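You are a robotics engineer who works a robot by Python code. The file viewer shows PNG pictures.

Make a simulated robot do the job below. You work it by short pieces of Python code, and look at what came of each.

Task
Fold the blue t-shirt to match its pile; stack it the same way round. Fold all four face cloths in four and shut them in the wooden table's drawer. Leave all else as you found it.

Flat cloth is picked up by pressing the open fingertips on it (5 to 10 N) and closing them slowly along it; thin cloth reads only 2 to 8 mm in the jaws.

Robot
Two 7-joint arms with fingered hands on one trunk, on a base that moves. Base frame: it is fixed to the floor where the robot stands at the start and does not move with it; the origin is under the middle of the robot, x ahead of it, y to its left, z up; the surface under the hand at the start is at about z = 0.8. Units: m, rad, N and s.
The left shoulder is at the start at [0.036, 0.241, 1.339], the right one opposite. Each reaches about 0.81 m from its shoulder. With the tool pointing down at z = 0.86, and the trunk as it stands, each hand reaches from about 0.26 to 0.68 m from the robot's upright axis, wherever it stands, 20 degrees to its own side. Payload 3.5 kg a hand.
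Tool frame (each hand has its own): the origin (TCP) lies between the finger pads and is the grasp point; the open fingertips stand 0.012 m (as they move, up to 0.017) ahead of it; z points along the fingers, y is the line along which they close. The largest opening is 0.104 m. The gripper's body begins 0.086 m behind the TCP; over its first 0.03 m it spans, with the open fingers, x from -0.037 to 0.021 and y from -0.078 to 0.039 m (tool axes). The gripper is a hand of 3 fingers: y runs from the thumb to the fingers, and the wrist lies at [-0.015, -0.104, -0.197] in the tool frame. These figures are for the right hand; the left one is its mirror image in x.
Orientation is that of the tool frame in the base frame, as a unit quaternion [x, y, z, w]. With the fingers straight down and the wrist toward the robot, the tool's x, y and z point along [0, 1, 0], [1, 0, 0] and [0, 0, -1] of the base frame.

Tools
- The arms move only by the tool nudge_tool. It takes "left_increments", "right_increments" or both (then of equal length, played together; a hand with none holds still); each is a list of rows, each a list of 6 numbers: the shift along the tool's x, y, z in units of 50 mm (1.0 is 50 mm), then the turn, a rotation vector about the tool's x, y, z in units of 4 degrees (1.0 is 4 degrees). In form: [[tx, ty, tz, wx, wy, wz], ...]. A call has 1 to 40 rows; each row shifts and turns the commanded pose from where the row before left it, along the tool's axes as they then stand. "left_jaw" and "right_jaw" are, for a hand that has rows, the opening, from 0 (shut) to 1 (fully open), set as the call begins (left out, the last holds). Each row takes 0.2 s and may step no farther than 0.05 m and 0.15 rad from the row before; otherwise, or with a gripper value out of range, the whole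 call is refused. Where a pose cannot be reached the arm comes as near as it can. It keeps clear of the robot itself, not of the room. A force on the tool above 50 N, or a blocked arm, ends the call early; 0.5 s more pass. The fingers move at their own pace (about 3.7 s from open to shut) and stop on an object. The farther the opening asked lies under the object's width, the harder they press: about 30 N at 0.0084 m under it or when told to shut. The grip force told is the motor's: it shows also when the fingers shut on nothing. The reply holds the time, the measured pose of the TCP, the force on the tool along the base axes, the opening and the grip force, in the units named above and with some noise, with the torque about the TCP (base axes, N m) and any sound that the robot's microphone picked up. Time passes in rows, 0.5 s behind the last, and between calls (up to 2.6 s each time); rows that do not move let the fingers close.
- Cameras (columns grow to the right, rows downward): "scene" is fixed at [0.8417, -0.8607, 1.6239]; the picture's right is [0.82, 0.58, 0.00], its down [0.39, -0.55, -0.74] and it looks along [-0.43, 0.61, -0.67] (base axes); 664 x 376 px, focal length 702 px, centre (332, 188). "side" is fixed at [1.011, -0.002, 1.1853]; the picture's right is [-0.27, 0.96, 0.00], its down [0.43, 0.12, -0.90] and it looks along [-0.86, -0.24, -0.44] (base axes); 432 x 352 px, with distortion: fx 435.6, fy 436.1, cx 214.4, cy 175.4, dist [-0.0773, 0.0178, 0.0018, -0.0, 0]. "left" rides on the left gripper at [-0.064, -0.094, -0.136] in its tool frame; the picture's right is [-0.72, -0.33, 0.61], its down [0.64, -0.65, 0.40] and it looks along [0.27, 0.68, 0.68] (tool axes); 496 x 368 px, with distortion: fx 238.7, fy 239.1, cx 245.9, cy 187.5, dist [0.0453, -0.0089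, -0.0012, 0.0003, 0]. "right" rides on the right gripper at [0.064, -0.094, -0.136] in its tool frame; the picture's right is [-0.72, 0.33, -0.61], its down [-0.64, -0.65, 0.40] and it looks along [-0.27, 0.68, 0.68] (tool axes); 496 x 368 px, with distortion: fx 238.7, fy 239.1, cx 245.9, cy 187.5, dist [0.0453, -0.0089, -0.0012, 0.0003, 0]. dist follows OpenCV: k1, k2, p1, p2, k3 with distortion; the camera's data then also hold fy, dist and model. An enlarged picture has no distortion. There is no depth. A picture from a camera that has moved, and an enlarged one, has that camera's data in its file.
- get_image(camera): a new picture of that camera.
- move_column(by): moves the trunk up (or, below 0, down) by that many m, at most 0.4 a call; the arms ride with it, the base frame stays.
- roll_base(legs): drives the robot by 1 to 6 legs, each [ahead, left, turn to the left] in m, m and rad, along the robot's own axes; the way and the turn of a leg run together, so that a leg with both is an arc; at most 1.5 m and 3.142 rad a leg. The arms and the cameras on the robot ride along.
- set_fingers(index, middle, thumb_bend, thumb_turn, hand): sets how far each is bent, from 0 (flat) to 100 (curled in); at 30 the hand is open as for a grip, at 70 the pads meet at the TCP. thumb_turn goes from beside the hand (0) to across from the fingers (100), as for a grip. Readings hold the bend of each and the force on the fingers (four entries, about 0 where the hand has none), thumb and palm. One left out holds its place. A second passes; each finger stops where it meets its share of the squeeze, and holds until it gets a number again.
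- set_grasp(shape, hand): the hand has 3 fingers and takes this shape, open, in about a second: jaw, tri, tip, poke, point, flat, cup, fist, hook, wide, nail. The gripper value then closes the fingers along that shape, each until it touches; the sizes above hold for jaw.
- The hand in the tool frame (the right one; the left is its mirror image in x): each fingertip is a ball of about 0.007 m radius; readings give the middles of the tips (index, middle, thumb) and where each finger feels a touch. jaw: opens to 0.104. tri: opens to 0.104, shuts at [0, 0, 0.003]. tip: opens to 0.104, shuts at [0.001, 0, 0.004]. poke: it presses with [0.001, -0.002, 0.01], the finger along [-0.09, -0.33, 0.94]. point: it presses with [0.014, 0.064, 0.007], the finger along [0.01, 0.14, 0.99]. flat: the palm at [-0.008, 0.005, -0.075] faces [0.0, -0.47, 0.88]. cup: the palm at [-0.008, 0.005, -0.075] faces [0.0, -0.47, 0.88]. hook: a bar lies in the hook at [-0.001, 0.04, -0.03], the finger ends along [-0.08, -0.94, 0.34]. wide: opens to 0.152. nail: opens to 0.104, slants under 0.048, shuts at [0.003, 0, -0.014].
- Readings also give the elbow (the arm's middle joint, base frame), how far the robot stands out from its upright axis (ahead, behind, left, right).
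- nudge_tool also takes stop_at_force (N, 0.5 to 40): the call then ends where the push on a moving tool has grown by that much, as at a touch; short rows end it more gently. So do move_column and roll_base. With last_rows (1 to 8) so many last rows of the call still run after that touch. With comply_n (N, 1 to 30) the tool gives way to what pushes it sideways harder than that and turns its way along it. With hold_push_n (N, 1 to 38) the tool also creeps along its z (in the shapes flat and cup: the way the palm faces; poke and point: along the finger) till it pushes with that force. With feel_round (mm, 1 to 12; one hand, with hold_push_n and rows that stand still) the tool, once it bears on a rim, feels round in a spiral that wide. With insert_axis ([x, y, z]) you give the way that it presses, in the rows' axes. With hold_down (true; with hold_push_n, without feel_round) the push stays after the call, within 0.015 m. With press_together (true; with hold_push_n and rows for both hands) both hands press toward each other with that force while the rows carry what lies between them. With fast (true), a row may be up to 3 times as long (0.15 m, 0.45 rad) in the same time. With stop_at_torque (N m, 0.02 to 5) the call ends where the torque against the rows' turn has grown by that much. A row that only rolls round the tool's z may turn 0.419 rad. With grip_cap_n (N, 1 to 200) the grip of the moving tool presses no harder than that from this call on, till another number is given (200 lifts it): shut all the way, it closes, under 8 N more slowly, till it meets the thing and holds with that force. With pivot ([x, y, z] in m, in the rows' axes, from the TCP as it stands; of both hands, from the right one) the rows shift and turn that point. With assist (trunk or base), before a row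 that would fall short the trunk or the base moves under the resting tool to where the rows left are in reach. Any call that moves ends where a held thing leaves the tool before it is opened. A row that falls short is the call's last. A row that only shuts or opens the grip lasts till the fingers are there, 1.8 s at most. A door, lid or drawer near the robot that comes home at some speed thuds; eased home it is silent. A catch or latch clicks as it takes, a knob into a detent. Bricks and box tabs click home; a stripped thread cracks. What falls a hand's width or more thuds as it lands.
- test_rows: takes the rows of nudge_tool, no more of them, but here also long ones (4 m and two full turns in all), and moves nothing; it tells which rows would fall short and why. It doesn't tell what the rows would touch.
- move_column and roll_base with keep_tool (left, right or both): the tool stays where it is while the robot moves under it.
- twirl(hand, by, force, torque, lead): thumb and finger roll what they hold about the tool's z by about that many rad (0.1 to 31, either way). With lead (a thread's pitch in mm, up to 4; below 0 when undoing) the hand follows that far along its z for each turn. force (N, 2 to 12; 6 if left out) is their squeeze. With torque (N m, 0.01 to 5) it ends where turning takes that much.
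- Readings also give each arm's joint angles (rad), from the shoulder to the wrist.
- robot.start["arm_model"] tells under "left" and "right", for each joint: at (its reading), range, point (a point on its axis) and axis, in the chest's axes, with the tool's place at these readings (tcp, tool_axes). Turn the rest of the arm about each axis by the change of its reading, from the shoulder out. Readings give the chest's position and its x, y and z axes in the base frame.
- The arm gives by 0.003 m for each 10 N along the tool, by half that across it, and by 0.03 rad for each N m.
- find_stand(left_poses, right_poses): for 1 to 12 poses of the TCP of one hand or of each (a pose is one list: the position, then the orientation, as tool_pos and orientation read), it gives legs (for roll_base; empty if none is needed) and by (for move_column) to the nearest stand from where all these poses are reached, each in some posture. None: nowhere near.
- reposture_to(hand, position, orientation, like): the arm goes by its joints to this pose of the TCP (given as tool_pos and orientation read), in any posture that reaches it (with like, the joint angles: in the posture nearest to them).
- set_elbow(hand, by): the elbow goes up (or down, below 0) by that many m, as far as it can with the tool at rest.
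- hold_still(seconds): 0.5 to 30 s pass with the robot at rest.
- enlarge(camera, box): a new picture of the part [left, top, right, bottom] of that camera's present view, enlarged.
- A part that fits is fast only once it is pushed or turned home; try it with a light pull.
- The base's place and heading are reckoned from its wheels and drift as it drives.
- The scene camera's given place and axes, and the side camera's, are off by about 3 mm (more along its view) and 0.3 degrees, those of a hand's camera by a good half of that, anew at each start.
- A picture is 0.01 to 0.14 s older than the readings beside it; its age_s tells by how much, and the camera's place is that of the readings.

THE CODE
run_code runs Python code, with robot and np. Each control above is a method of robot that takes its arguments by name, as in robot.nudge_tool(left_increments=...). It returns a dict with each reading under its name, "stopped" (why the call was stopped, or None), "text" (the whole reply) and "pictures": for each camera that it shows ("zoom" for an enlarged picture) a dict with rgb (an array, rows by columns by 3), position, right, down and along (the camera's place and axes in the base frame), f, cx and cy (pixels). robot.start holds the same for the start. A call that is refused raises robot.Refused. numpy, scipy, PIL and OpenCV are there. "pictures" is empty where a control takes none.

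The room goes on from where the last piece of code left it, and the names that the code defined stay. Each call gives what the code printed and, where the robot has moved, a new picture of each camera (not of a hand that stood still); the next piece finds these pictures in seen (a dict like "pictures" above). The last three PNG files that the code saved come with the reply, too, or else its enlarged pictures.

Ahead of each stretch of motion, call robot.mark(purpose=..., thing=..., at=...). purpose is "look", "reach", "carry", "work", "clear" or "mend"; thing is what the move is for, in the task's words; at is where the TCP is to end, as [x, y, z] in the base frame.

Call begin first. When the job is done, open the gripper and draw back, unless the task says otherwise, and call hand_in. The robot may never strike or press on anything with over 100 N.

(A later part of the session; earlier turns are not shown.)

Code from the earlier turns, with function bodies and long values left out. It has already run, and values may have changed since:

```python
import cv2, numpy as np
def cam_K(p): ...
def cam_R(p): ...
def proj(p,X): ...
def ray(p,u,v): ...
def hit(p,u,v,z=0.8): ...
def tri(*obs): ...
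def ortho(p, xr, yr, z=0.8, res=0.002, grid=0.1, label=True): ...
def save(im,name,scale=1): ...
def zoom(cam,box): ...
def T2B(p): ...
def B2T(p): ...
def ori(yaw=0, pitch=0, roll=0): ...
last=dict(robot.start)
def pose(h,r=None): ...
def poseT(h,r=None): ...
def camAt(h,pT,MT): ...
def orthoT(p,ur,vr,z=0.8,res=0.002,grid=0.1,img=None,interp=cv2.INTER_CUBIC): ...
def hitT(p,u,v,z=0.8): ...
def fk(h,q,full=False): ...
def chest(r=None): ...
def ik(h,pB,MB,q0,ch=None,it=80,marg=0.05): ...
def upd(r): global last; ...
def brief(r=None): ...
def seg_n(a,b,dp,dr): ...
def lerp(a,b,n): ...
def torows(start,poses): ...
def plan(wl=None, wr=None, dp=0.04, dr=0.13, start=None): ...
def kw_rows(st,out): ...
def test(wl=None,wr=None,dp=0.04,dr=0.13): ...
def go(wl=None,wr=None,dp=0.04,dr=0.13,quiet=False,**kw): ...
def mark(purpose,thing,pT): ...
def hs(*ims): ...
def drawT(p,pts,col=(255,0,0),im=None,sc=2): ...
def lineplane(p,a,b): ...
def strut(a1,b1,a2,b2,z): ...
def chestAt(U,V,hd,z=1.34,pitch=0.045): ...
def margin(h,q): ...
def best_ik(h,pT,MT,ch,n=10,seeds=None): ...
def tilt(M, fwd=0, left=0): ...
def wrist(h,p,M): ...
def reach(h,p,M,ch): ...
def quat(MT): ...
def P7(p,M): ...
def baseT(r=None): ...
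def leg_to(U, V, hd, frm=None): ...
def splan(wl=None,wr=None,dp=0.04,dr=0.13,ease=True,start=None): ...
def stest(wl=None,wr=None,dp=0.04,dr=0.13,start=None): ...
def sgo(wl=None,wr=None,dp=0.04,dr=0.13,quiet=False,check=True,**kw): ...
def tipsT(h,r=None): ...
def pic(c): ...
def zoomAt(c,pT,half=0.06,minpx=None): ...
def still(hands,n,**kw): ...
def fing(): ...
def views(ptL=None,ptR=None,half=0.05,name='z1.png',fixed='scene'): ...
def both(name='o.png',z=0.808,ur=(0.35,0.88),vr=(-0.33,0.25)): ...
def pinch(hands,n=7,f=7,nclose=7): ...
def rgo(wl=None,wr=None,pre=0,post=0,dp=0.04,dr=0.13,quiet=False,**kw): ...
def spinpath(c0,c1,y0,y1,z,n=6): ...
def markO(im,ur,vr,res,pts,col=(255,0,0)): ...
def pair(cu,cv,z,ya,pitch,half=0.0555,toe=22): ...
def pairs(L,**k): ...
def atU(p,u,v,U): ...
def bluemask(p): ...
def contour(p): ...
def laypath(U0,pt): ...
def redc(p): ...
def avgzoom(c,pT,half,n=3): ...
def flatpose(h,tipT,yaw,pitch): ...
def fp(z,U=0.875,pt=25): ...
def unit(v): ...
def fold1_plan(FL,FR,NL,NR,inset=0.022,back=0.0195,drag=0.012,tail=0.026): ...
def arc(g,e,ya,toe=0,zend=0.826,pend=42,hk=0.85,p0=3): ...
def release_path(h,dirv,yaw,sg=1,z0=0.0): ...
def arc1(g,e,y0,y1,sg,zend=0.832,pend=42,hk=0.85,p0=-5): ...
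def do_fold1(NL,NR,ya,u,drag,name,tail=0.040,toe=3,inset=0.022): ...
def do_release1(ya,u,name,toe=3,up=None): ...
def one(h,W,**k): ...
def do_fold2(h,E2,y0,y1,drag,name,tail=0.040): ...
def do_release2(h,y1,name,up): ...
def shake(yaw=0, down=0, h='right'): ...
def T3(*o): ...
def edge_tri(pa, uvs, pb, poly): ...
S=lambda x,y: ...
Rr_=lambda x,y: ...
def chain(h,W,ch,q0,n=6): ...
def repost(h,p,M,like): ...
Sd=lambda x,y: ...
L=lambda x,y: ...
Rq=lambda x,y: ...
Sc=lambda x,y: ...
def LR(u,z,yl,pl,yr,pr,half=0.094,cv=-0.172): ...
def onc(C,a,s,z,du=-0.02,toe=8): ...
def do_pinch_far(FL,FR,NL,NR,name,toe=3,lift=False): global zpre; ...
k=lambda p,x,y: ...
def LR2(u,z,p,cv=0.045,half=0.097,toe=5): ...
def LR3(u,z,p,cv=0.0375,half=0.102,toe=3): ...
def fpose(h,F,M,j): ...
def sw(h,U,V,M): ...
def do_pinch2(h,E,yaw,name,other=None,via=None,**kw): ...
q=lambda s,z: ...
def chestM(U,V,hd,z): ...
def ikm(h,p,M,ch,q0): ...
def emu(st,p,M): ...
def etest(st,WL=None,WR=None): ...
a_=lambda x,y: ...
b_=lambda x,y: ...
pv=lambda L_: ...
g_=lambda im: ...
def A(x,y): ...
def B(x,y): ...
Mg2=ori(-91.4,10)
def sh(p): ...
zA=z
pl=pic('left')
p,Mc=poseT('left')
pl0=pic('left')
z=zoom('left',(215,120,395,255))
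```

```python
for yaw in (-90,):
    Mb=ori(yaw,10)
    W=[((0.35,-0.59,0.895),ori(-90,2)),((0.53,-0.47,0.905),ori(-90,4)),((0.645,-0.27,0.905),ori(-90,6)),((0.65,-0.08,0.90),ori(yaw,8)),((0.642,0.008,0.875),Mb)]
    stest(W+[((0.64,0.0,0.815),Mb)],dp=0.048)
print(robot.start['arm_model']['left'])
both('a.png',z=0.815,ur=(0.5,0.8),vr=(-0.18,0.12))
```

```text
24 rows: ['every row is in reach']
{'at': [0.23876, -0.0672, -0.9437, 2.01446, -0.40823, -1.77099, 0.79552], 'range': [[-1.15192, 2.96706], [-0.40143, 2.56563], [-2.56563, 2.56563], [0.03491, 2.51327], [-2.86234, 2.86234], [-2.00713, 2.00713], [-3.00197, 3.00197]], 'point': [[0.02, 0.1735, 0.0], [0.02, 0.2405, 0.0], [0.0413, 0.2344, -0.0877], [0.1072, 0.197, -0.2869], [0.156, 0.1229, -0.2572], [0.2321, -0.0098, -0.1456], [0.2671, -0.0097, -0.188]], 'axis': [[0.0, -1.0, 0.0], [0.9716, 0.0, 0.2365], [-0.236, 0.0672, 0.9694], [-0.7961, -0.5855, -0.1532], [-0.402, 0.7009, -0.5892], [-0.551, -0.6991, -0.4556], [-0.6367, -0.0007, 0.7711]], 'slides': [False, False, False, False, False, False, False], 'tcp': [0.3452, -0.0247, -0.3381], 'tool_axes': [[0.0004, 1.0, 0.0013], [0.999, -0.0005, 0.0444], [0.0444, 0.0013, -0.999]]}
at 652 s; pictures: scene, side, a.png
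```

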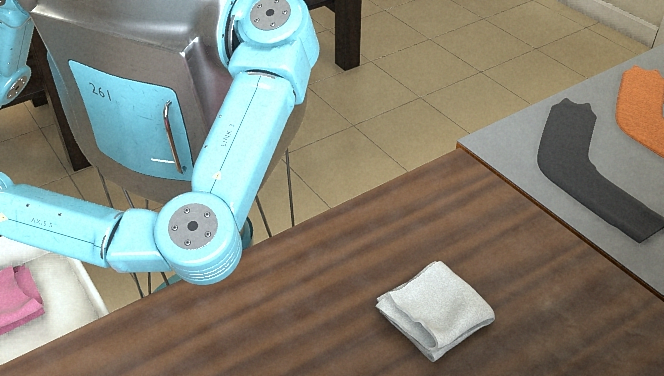

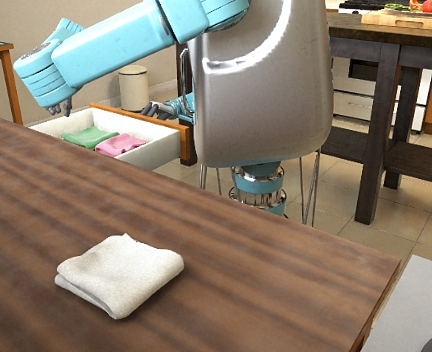

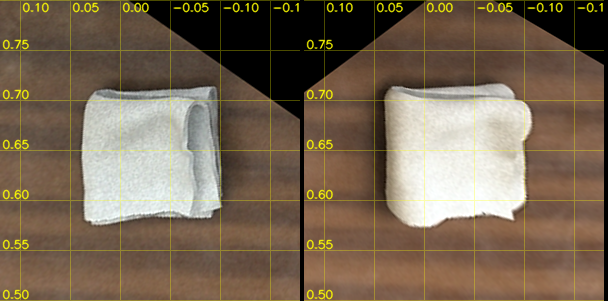

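```python
mark('reach','beige face cloth',(0.64,0.0,0.815))
one('left',W,dp=0.045,left_jaw=0.37); print('elbow',B2T(np.array(last['left_elbow'])))
pl=pic('left'); save(pl['rgb'],'b.png',2.4)
save(orthoT(pl,(0.48,0.80),(-0.20,0.12),z=0.81,res=0.0005,grid=0.02),'c.png')
save(hs(zoomAt('scene',(0.64,-0.02,0.82),0.1)['rgb'],zoomAt('side',(0.64,-0.02,0.83),0.1)['rgb']),'a.png',1.3)
```

```text
t=656.8 stop=None base=[0.0405, -0.1638, -1.424] chest=[0.0474, -0.2295, 1.141]
 left T=[0.6441 0.0072 0.8775] ypr=[-90.4  -9.7   0.1] F=[-0.7, 0.0, 0.0] w=0.0379 g=0.2 q=[1.712, 2.55, -1.854, 1.791, 2.409, -1.14, -1.6]
 right T=[ 0.0146 -0.5978  0.7062] ypr=[ -1.1 -57.1   0.4] F=[4.1, -6.2, -5.3] w=0.0000 g=30.2 q=[-0.056, 0.572, 0.054, 1.183, 2.421, -1.415, -2.117]
elbow [0.39824033 0.1979132  1.14      ]
at 657 s; pictures: scene, left, side, b.png, c.png, a.png
```

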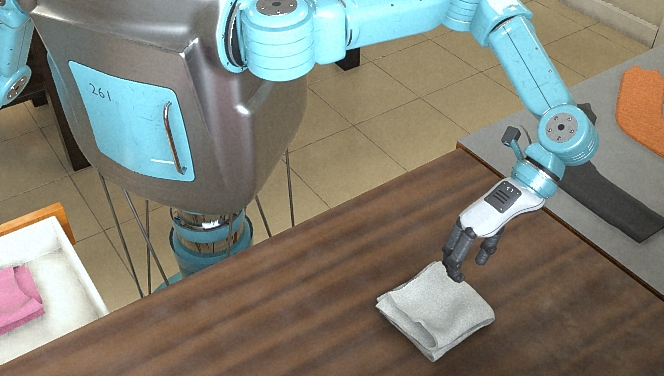

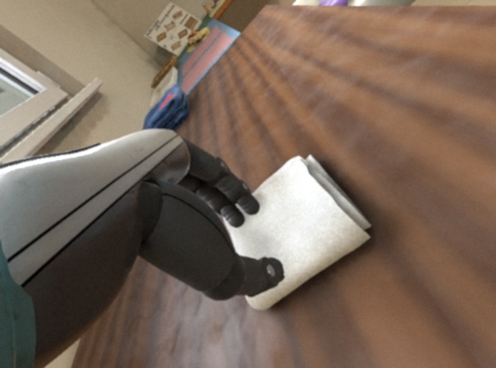

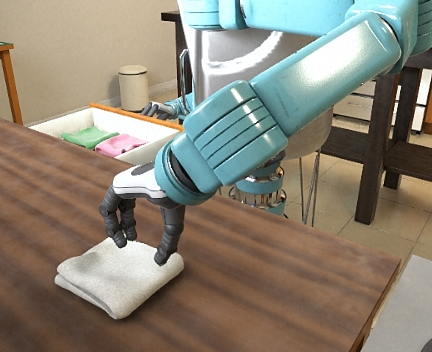

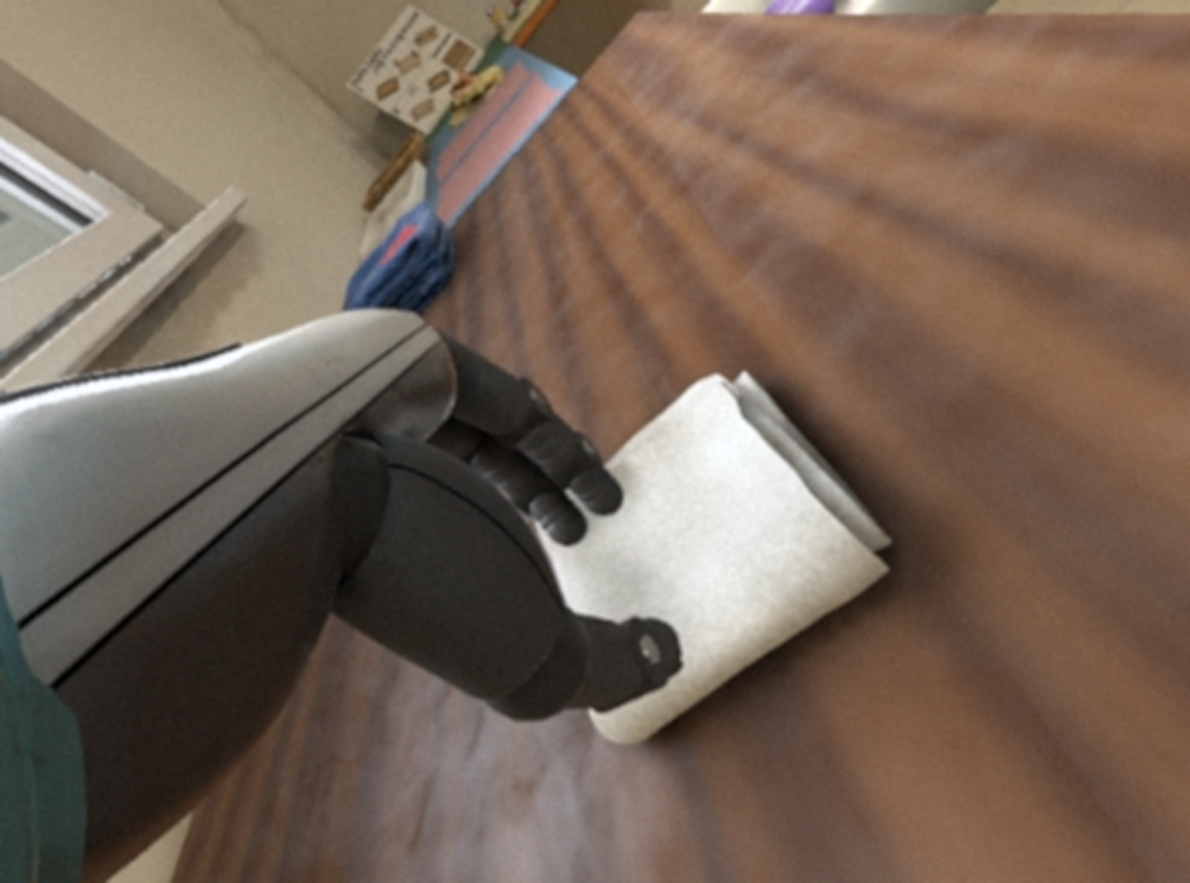

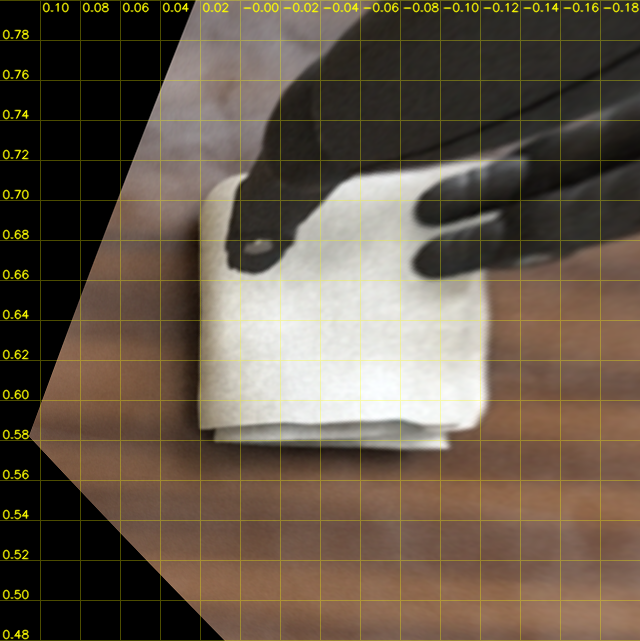

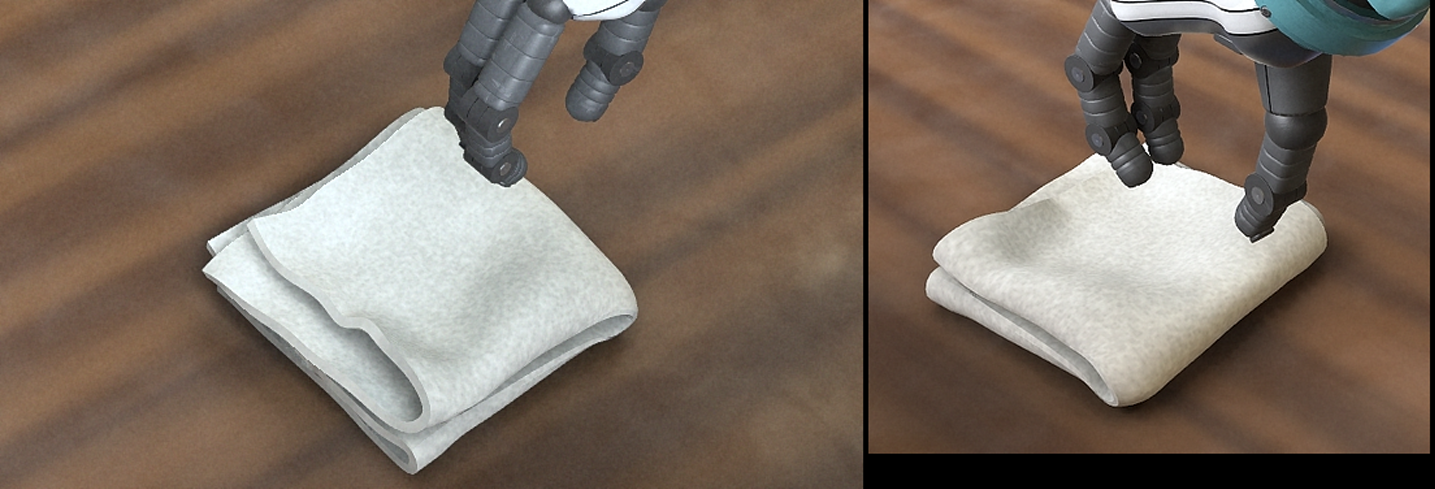

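```python
Mb=ori(-90,10)
Wc=[((0.645,0.0,0.90),Mb),((0.648,-0.06,0.955),Mb),((0.655,-0.25,0.96),Mb),((0.58,-0.46,0.96),Mb),((0.42,-0.57,0.96),Mg2),((0.30,-0.585,0.945),Mg2),((0.283,-0.59,0.885),Mg2)]
ok=stest([((0.645,0.007,0.82),Mb)]+Wc,dp=0.048)
if ok:
    mark('reach','beige face cloth',(0.645,0.007,0.815))
    one('left',[((0.645,0.008,0.85),Mb),((0.645,0.008,0.822),Mb)],dp=0.02,quiet=True,grip_cap_n=24); fing()
    pinch(['left'],n=6,f=7,nclose=8)
    pl=pic('left'); save(pl['rgb'],'b.png',2.0)
    save(hs(zoomAt('scene',(0.64,-0.02,0.82),0.08)['rgb'],zoomAt('side',(0.64,-0.0,0.83),0.08)['rgb']),'a.png',1.3)
```

```text
25 rows: ['every row is in reach']
   left bend [55.0, 55.0, 56.0, 100.0] ff [0.0, 0.0, 0.1, 0.0, 0.1, 0.0] tips [[0.6394, -0.0186, 0.8237], [0.6564, -0.0188, 0.8238], [0.6455, 0.0344, 0.8151]]
   right bend [70.0, 73.0, 76.0, 100.0] ff [3.8, 7.0, 0.0, 0.1, 0.6, 0.1] tips [[0.021, -0.5919, 0.7103], [0.0137, -0.6087, 0.7024], [0.0143, -0.5977, 0.7086]]
press z {'left': np.float64(0.8174)}
t=663.3 stop=None base=[0.0405, -0.1639, -1.424] chest=[0.047, -0.2295, 1.141]
 left T=[0.6455 0.0058 0.8188] ypr=[-89.9 -10.5   0.1] F=[0.2, -1.0, 7.2] w=0.0080 g=23.7 q=[1.841, 2.513, -2.035, 1.703, 2.36, -1.082, -1.686]
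 right T=[ 0.0147 -0.5977  0.7062] ypr=[ -0.8 -57.2   0.3] F=[5.1, -5.5, -5.0] w=0.0000 g=29.6 q=[-0.056, 0.572, 0.054, 1.185, 2.419, -1.415, -2.117]
   left bend [64.0, 63.0, 71.0, 100.0] ff [0.0, 0.0, 0.0, 0.0, 0.0, 0.0] tips [[0.6404, -0.0083, 0.8178], [0.6567, -0.0112, 0.818], [0.6463, 0.0098, 0.8156]]
   right bend [70.0, 73.0, 76.0, 100.0] ff [4.3, 6.8, 0.0, 0.1, 0.7, 0.0] tips [[0.0215, -0.591, 0.709], [0.0147, -0.6096, 0.703], [0.0158, -0.596, 0.7081]]
at 663 s; pictures: scene, left, side, b.png, a.png
```

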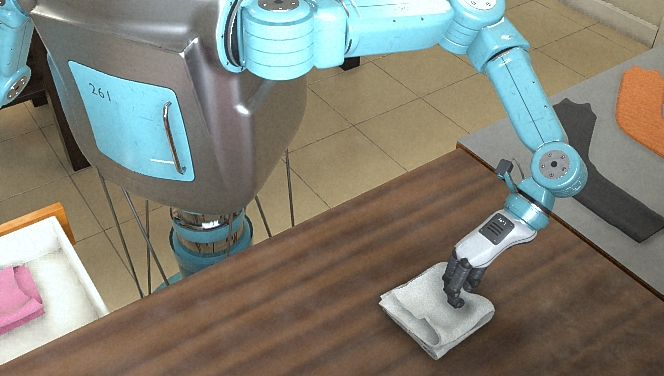

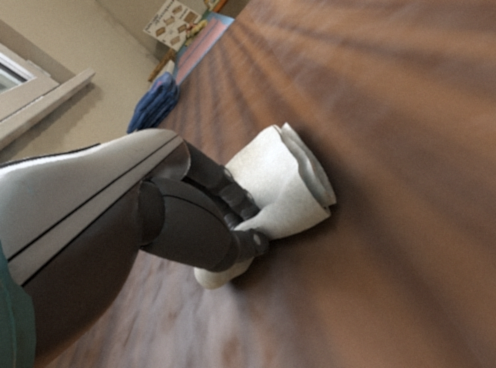

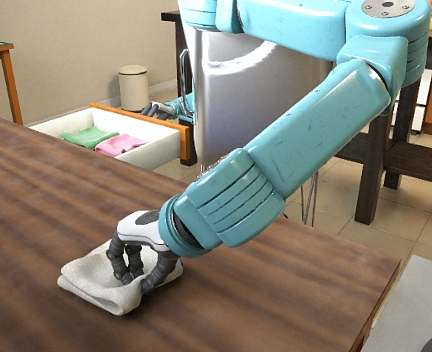

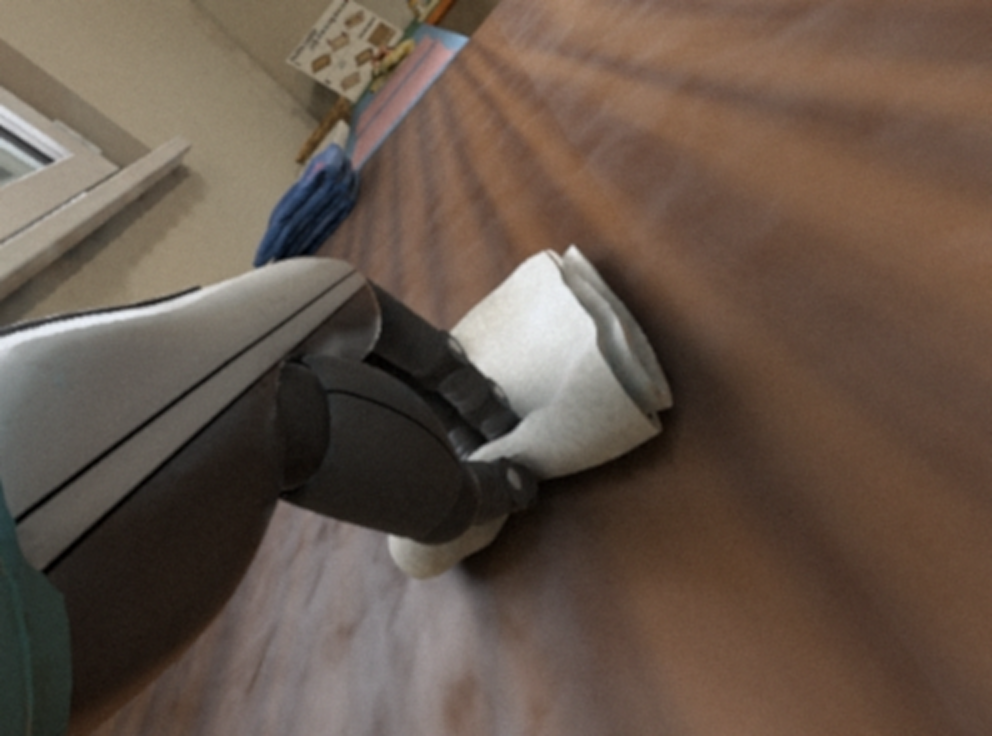

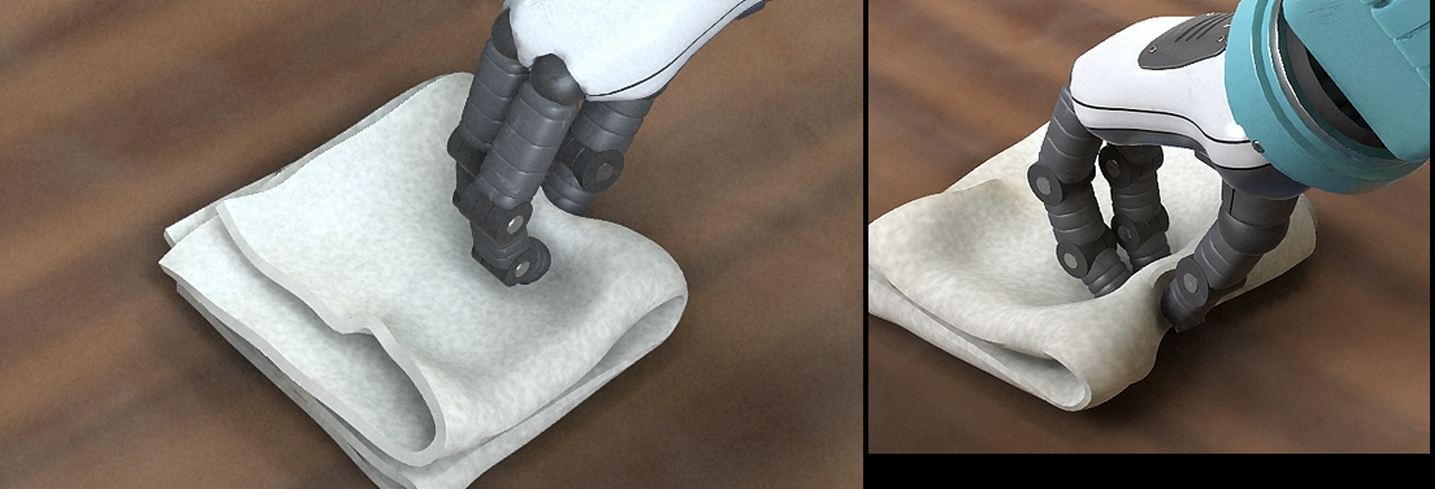

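```python
mark('carry','beige face cloth',(0.293,-0.495,0.71))
one('left',[((0.645,0.004,0.85),Mb),((0.645,-0.005,0.895),Mb)],dp=0.015,quiet=True); fing()
za=zoomAt('side',(0.64,-0.02,0.85),0.09); zb=zoomAt('scene',(0.64,-0.02,0.85),0.09)
held=last['left_gripper_width']>0.004 and max(last['left_bend'][:3])<=72 and min(last['left_bend'][:3])<=66
print(held,last['left_gripper_width'])
if held:
    one('left',[((0.648,-0.06,0.953),Mb),((0.655,-0.25,0.962),Mb),((0.58,-0.46,0.962),Mb),((0.42,-0.565,0.962),Mg2),((0.30,-0.58,0.95),Mg2),((0.283,-0.585,0.885),Mg2)],dp=0.032)
    fing(); print('elbow',B2T(np.array(last['left_elbow'])))
z2=zoomAt('side',(0.29,-0.58,0.8),0.13); pl=pic('left'); z1=zoomAt('scene',(0.29,-0.55,0.78),0.13)
save(hs(zb['rgb'],za['rgb']),'c.png',1.2); save(hs(z1['rgb'],z2['rgb']),'a.png',1.3); save(pl['rgb'],'b.png',2.4)
```

```text
left bend [64.0, 63.0, 71.0, 100.0] ff [0.1, 0.0, 0.0, 0.1, 0.0, 0.0] tips [[0.6385, -0.0188, 0.8913], [0.6541, -0.0209, 0.8903], [0.6445, -0.0006, 0.8894]]
   right bend [70.0, 73.0, 76.0, 100.0] ff [3.8, 4.4, 0.0, 0.1, 0.4, 0.0] tips [[0.0212, -0.5918, 0.709], [0.0146, -0.6085, 0.7028], [0.0156, -0.5967, 0.7081]]
True 0.0074
t=671.9 stop=None base=[0.0405, -0.1639, -1.424] chest=[0.0474, -0.2293, 1.1417]
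 left T=[ 0.2837 -0.5856  0.8864] ypr=[-91.4 -10.1   0.1] F=[-0.8, -0.1, -0.9] w=0.0073 g=23.8 q=[1.196, 0.304, -1.267, 2.018, 0.429, -1.426, 0.969]
 right T=[ 0.0146 -0.5979  0.7062] ypr=[ -1.  -57.1   0.3] F=[4.3, -6.2, -4.7] w=0.0000 g=29.7 q=[-0.052, 0.572, 0.052, 1.178, 2.419, -1.417, -2.119]
   left bend [64.0, 63.0, 71.0, 100.0] ff [0.0, 0.1, 0.0, 0.0, 0.0, 0.1] tips [[0.2782, -0.5995, 0.8854], [0.2937, -0.6021, 0.8844], [0.2846, -0.5816, 0.8832]]
   right bend [70.0, 73.0, 76.0, 100.0] ff [3.7, 5.6, 0.0, 0.0, 0.7, 0.0] tips [[0.0214, -0.5913, 0.709], [0.0148, -0.6097, 0.7034], [0.0157, -0.5962, 0.7081]]
elbow [ 0.52261192 -0.2932606   0.988     ]
at 673 s; pictures: scene, left, side, c.png, a.png, b.png
```

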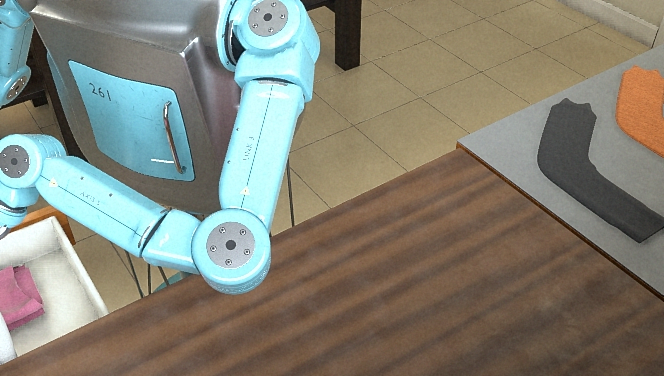

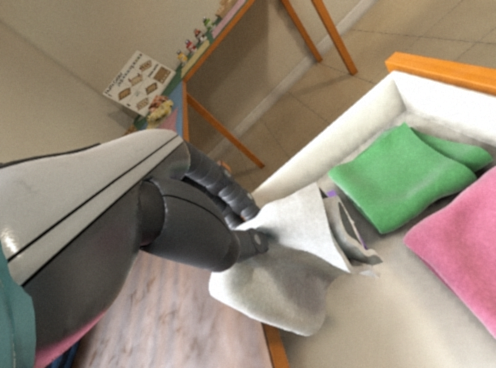

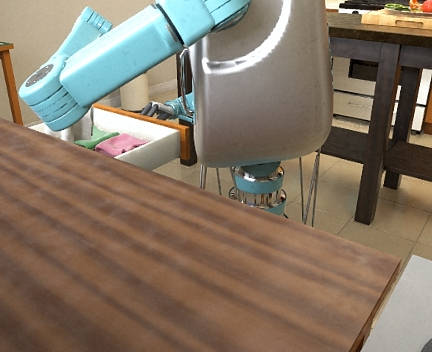

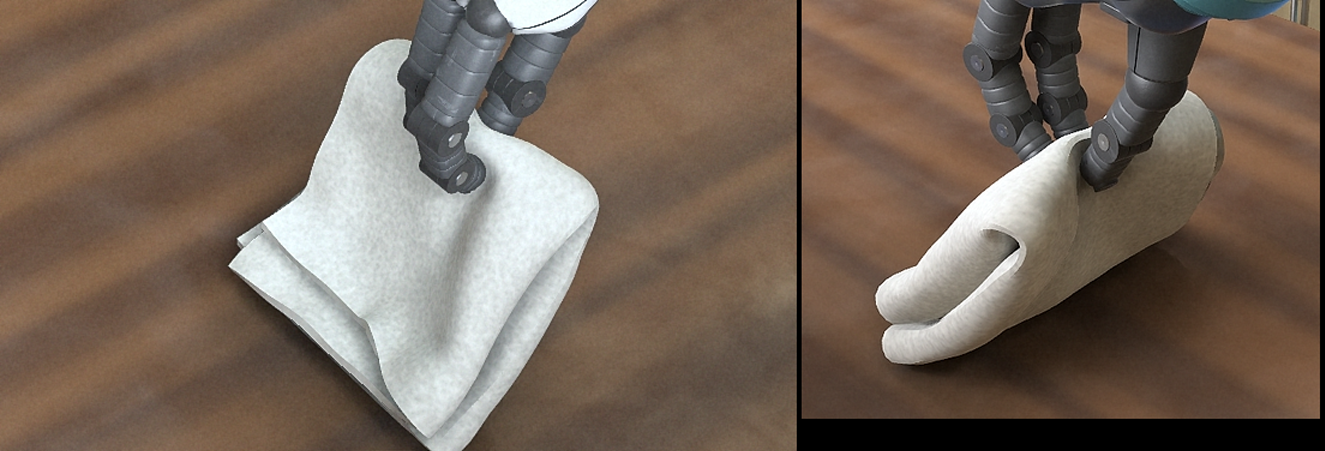

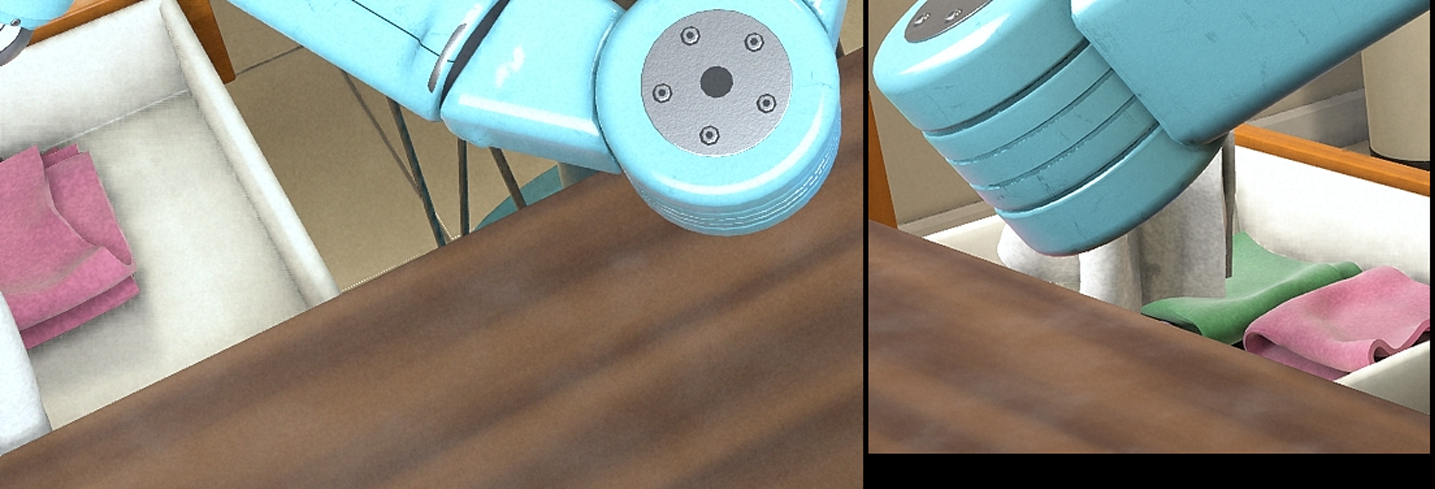

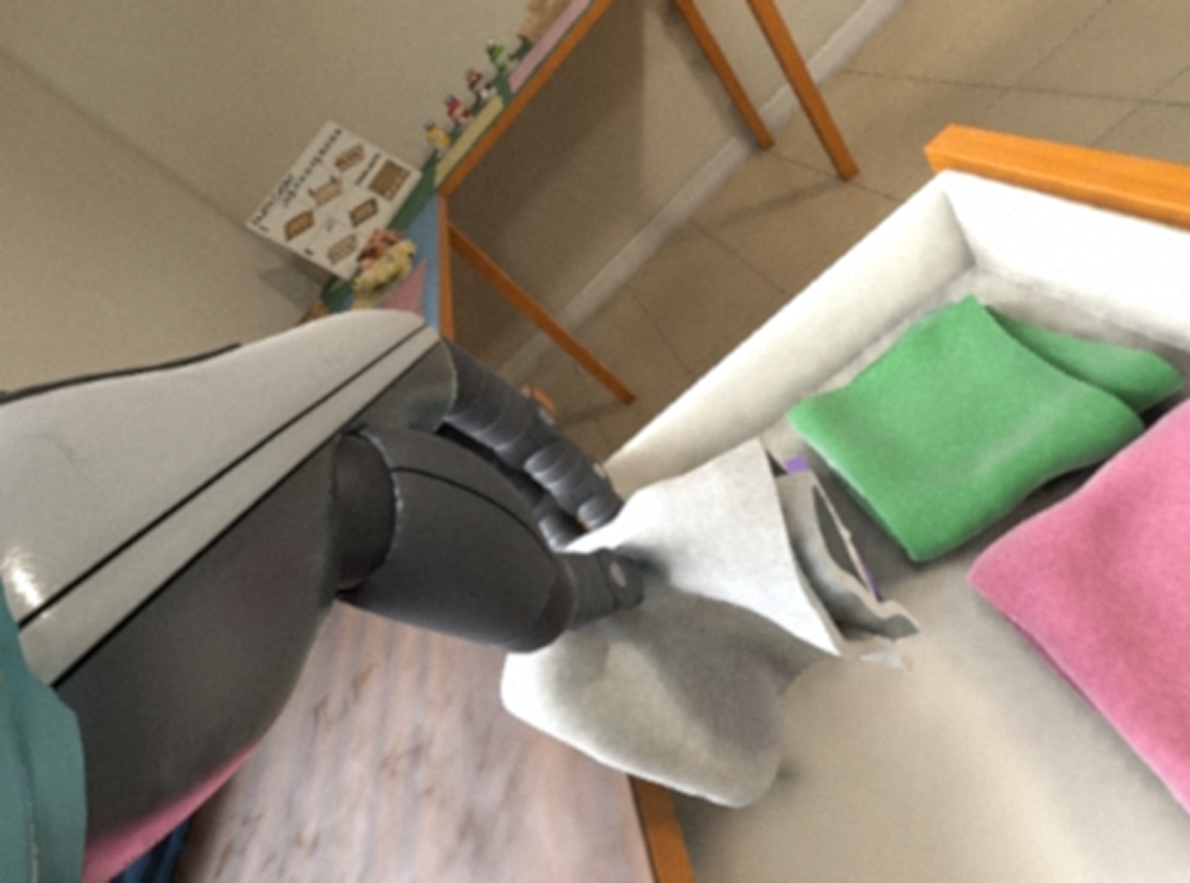

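```python
zs=sh(z2)
w1=z1['rgb'].shape[1]+4
print('near -U',T3((zs,1228/1.3-w1,277/1.3),(pl,905/2.4,665/2.4)))
for zz in (0.755,0.765): print('near +U',hitT(pl,745/2.4,800/2.4,zz).round(3))
Wb=[((0.284,-0.603,0.85),ori(-91.4,14)),((0.287,-0.625,0.815),ori(-91.4,18)),((0.290,-0.592,0.799),ori(-91.4,18)),((0.291,-0.555,0.781),ori(-91.4,15)),((0.292,-0.523,0.750),ori(-91.4,10))]
We=[((0.293,-0.508,0.728),ori(-91.4,7)),((0.293,-0.503,0.710),ori(-91.4,5))]
stest(Wb+We,dp=0.016)
chain('left',[poseT('left')]+Wb+We,chest(),last['left_joint angles'])
```

```text
near -U (array([ 0.2426, -0.5648,  0.7675]), 0.0038)
near +U [ 0.332 -0.564  0.755]
near +U [ 0.327 -0.56   0.765]
18 rows: ['every row is in reach']
[ 0.284 -0.586  0.886] err 0.0000 q [ 1.2   0.31 -1.27  2.02  0.43 -1.42  0.97] elbow [ 0.52 -0.29  0.99] wrist [ 0.3  -0.45  1.06]
[ 0.284 -0.603  0.85 ] err 0.0000 q [ 1.12  0.31 -1.32  1.94  0.28 -1.27  0.99] elbow [ 0.52 -0.28  0.97] wrist [ 0.3  -0.45  1.02]
[ 0.287 -0.625  0.815] err 0.0000 q [ 1.06  0.3  -1.35  1.82  0.14 -1.1   1.02] elbow [ 0.51 -0.27  0.95] wrist [ 0.31 -0.47  0.97]
[ 0.29  -0.592  0.799] err 0.0001 q [ 0.99  0.37 -1.38  1.92  0.07 -1.12  1.05] elbow [ 0.52 -0.25  0.94] wrist [ 0.31 -0.43  0.95]
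[ 0.291 -0.555  0.781] err 0.0000 q [ 0.94  0.43 -1.4   2.01  0.05 -1.17  1.06] elbow [ 0.53 -0.23  0.93] wrist [ 0.31 -0.4   0.94]
[ 0.292 -0.523  0.75 ] err 0.0000 q [ 0.9   0.46 -1.44  2.02  0.07 -1.18  1.07] elbow [ 0.53 -0.21  0.93] wrist [ 0.31 -0.39  0.93]
[ 0.293 -0.508  0.728] err 0.0000 q [ 0.88  0.47 -1.46  2.    0.08 -1.18  1.06] elbow [ 0.53 -0.21  0.92] wrist [ 0.31 -0.38  0.91]
[ 0.293 -0.503  0.71 ] err 0.0000 q [ 0.86  0.47 -1.47  1.96  0.09 -1.15  1.06] elbow [ 0.53 -0.2   0.92] wrist [ 0.31 -0.38  0.9 ]
at 673 s; pictures: scene, side
```

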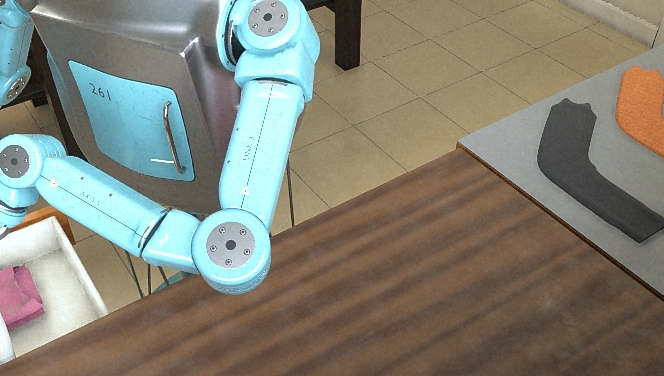

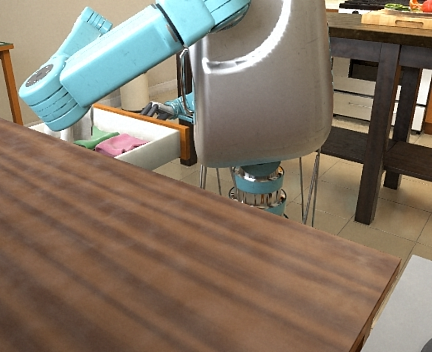

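```python
Wb=[((0.284,-0.598,0.85),ori(-91.4,13)),((0.287,-0.617,0.815),ori(-91.4,17)),((0.290,-0.584,0.799),ori(-91.4,17)),((0.291,-0.546,0.781),ori(-91.4,14)),((0.292,-0.514,0.750),ori(-91.4,10))]
We=[((0.293,-0.502,0.728),ori(-91.4,7)),((0.293,-0.499,0.710),ori(-91.4,5))]
if stest(Wb+We,dp=0.016):
    one('left',Wb,dp=0.016)
    fing(); print('elbow',B2T(np.array(last['left_elbow'])))
z2=zoomAt('side',(0.42,-0.35,0.85),0.2); pl=pic('left'); z1=zoomAt('scene',(0.29,-0.5,0.76),0.13)
save(hs(z1['rgb'],z2['rgb']),'a.png',1.3); save(pl['rgb'],'b.png',2.4)
```

```text
17 rows: ['every row is in reach']
t=676.3 stop=None base=[0.0405, -0.1639, -1.424] chest=[0.0475, -0.2296, 1.141]
 left T=[ 0.2915 -0.5134  0.7499] ypr=[-91.3 -10.   -0.3] F=[-0.1, -0.1, -0.7] w=0.0069 g=23.7 q=[0.885, 0.483, -1.442, 2.058, 0.058, -1.197, 1.075]
 right T=[ 0.0145 -0.598   0.7063] ypr=[ -1.2 -57.2   0.5] F=[4.5, -6.1, -5.1] w=0.0000 g=30.0 q=[-0.056, 0.572, 0.054, 1.183, 2.421, -1.415, -2.117]
   left bend [64.0, 63.0, 70.0, 100.0] ff [0.0, 0.1, 0.0, 0.0, 0.0, 0.1] tips [[0.286, -0.5274, 0.7489], [0.3015, -0.5299, 0.7477], [0.2924, -0.5094, 0.7468]]
   right bend [70.0, 73.0, 76.0, 100.0] ff [3.4, 5.5, 0.1, 0.0, 0.5, 0.1] tips [[0.0213, -0.5914, 0.7092], [0.014, -0.6087, 0.7031], [0.0156, -0.5964, 0.7082]]
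elbow [ 0.53208748 -0.20566943  0.925     ]
at 676 s; pictures: scene, left, side, a.png, b.png
```

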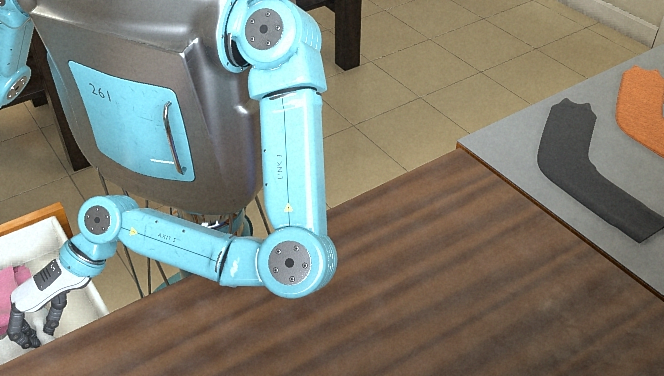

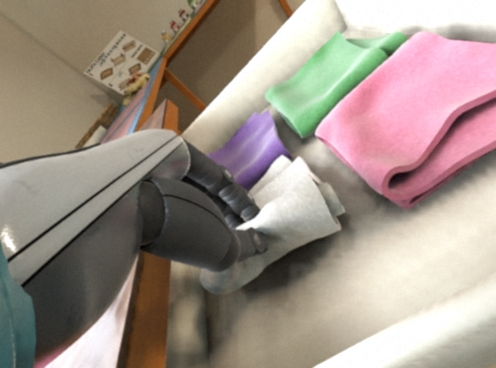

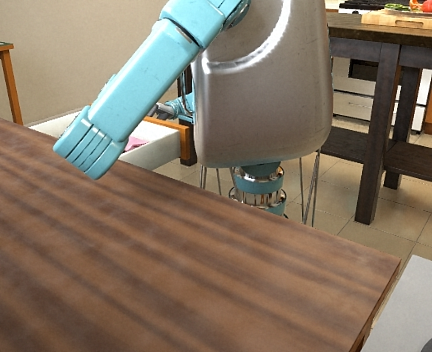

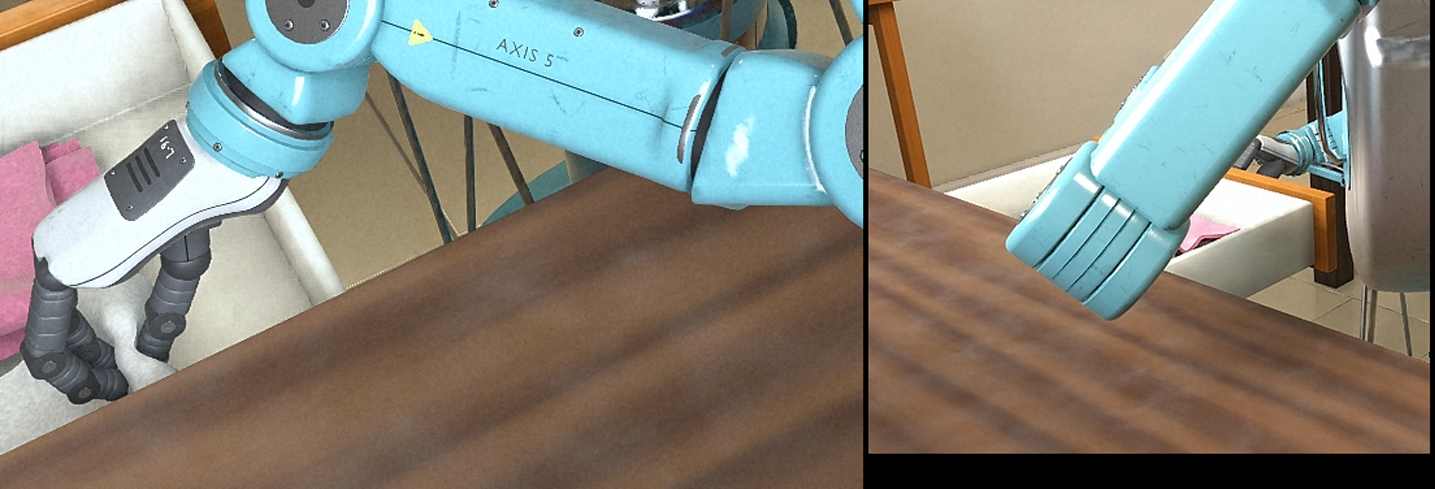

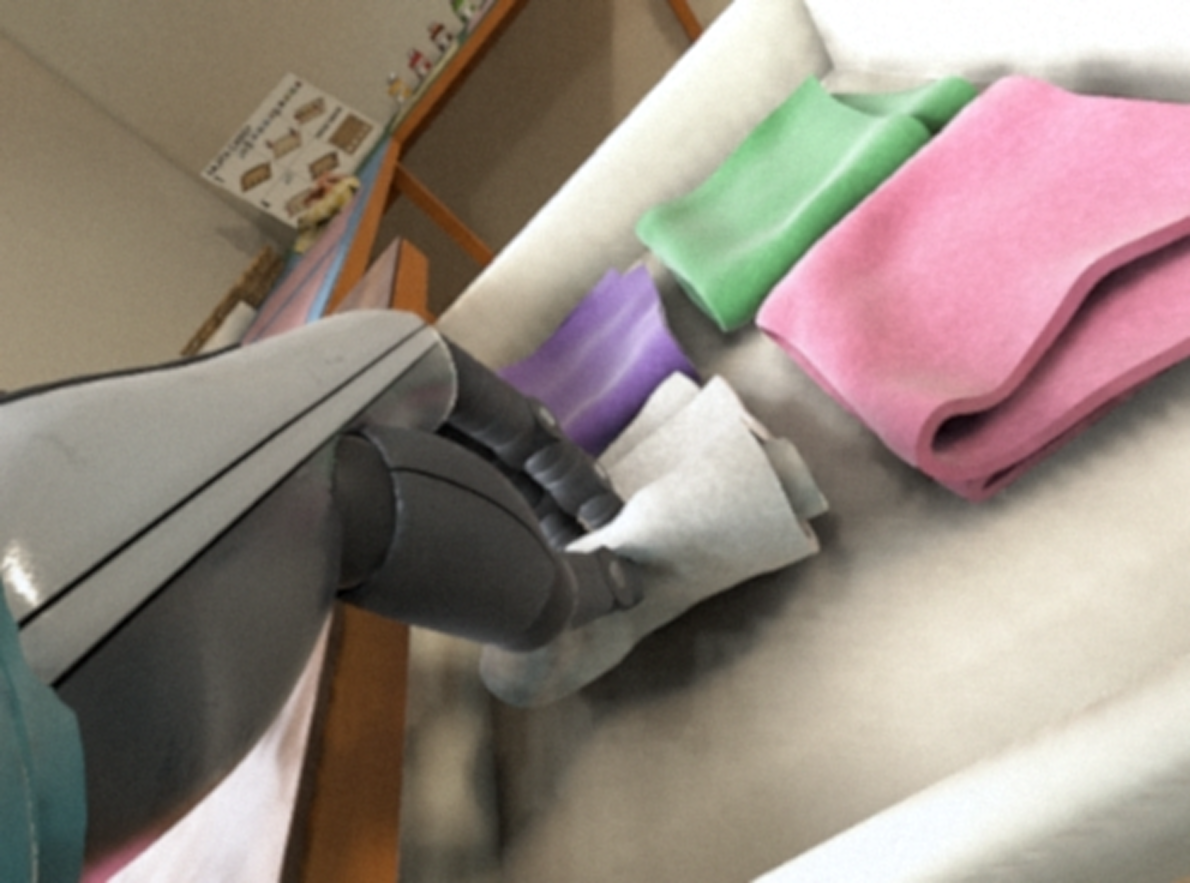

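```python
one('left',[((0.293,-0.499,0.728),ori(-91.4,7)),((0.293,-0.495,0.710),ori(-91.4,5))],dp=0.012,stop_at_force=5)
mark('clear','beige face cloth',(0.28,-0.50,0.86))
still(['left'],4,left_jaw=0.33); fing(); print('elbow',B2T(np.array(last['left_elbow'])))
p,Mc=poseT('left')
W=[(p+[-0.002,0.0,0.04],ori(-91.4,3)),((0.28,-0.50,0.86),ori(-91,-4))]
one('left',W,dp=0.03,quiet=True)
pl0=pic('left')
save(pl0['rgb'],'b.png',2.4)
save(orthoT(pl0,(0.0,0.44),(-0.84,-0.40),z=0.71,res=0.000625,grid=0.04),'c.png')
z2=zoomAt('side',(0.2,-0.6,0.72),0.15); z1=zoomAt('scene',(0.22,-0.5,0.72),0.13)
save(hs(z1['rgb'],z2['rgb']),'a.png',1.3)
```

```text
t=678.9 stop=stopped in row 5 (left hand): the force on the tool changed by as much as was asked; the commanded pose now lies on the row's line, as far along as the tool got base=[0.0405, -0.1638, -1.424] chest=[0.0474, -0.229, 1.1411]
 left T=[ 0.2931 -0.4956  0.7138] ypr=[-91.4  -5.3   0.2] F=[0.0, -0.1, 2.3] w=0.0069 g=23.6 q=[0.862, 0.483, -1.482, 1.997, 0.079, -1.175, 1.077]
 right T=[ 0.0151 -0.5978  0.7058] ypr=[ -0.9 -57.3   0.1] F=[1.5, -5.3, -2.0] w=0.0000 g=30.1 q=[-0.051, 0.571, 0.054, 1.176, 2.419, -1.419, -2.121]
   left bend [57.0, 57.0, 56.0, 100.0] ff [0.1, 0.0, 0.0, 0.0, 0.0, 0.0] tips [[0.2864, -0.5192, 0.7107], [0.3037, -0.5195, 0.711], [0.2946, -0.4712, 0.706]]
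   right bend [70.0, 73.0, 76.0, 100.0] ff [3.2, 5.2, 0.0, 0.0, 1.9, 0.0] tips [[0.0219, -0.5912, 0.7085], [0.0153, -0.6091, 0.7013], [0.0162, -0.5961, 0.7076]]
elbow [ 0.53002552 -0.20003486  0.92      ]
at 683 s; pictures: scene, left, side, b.png, c.png, a.png
```

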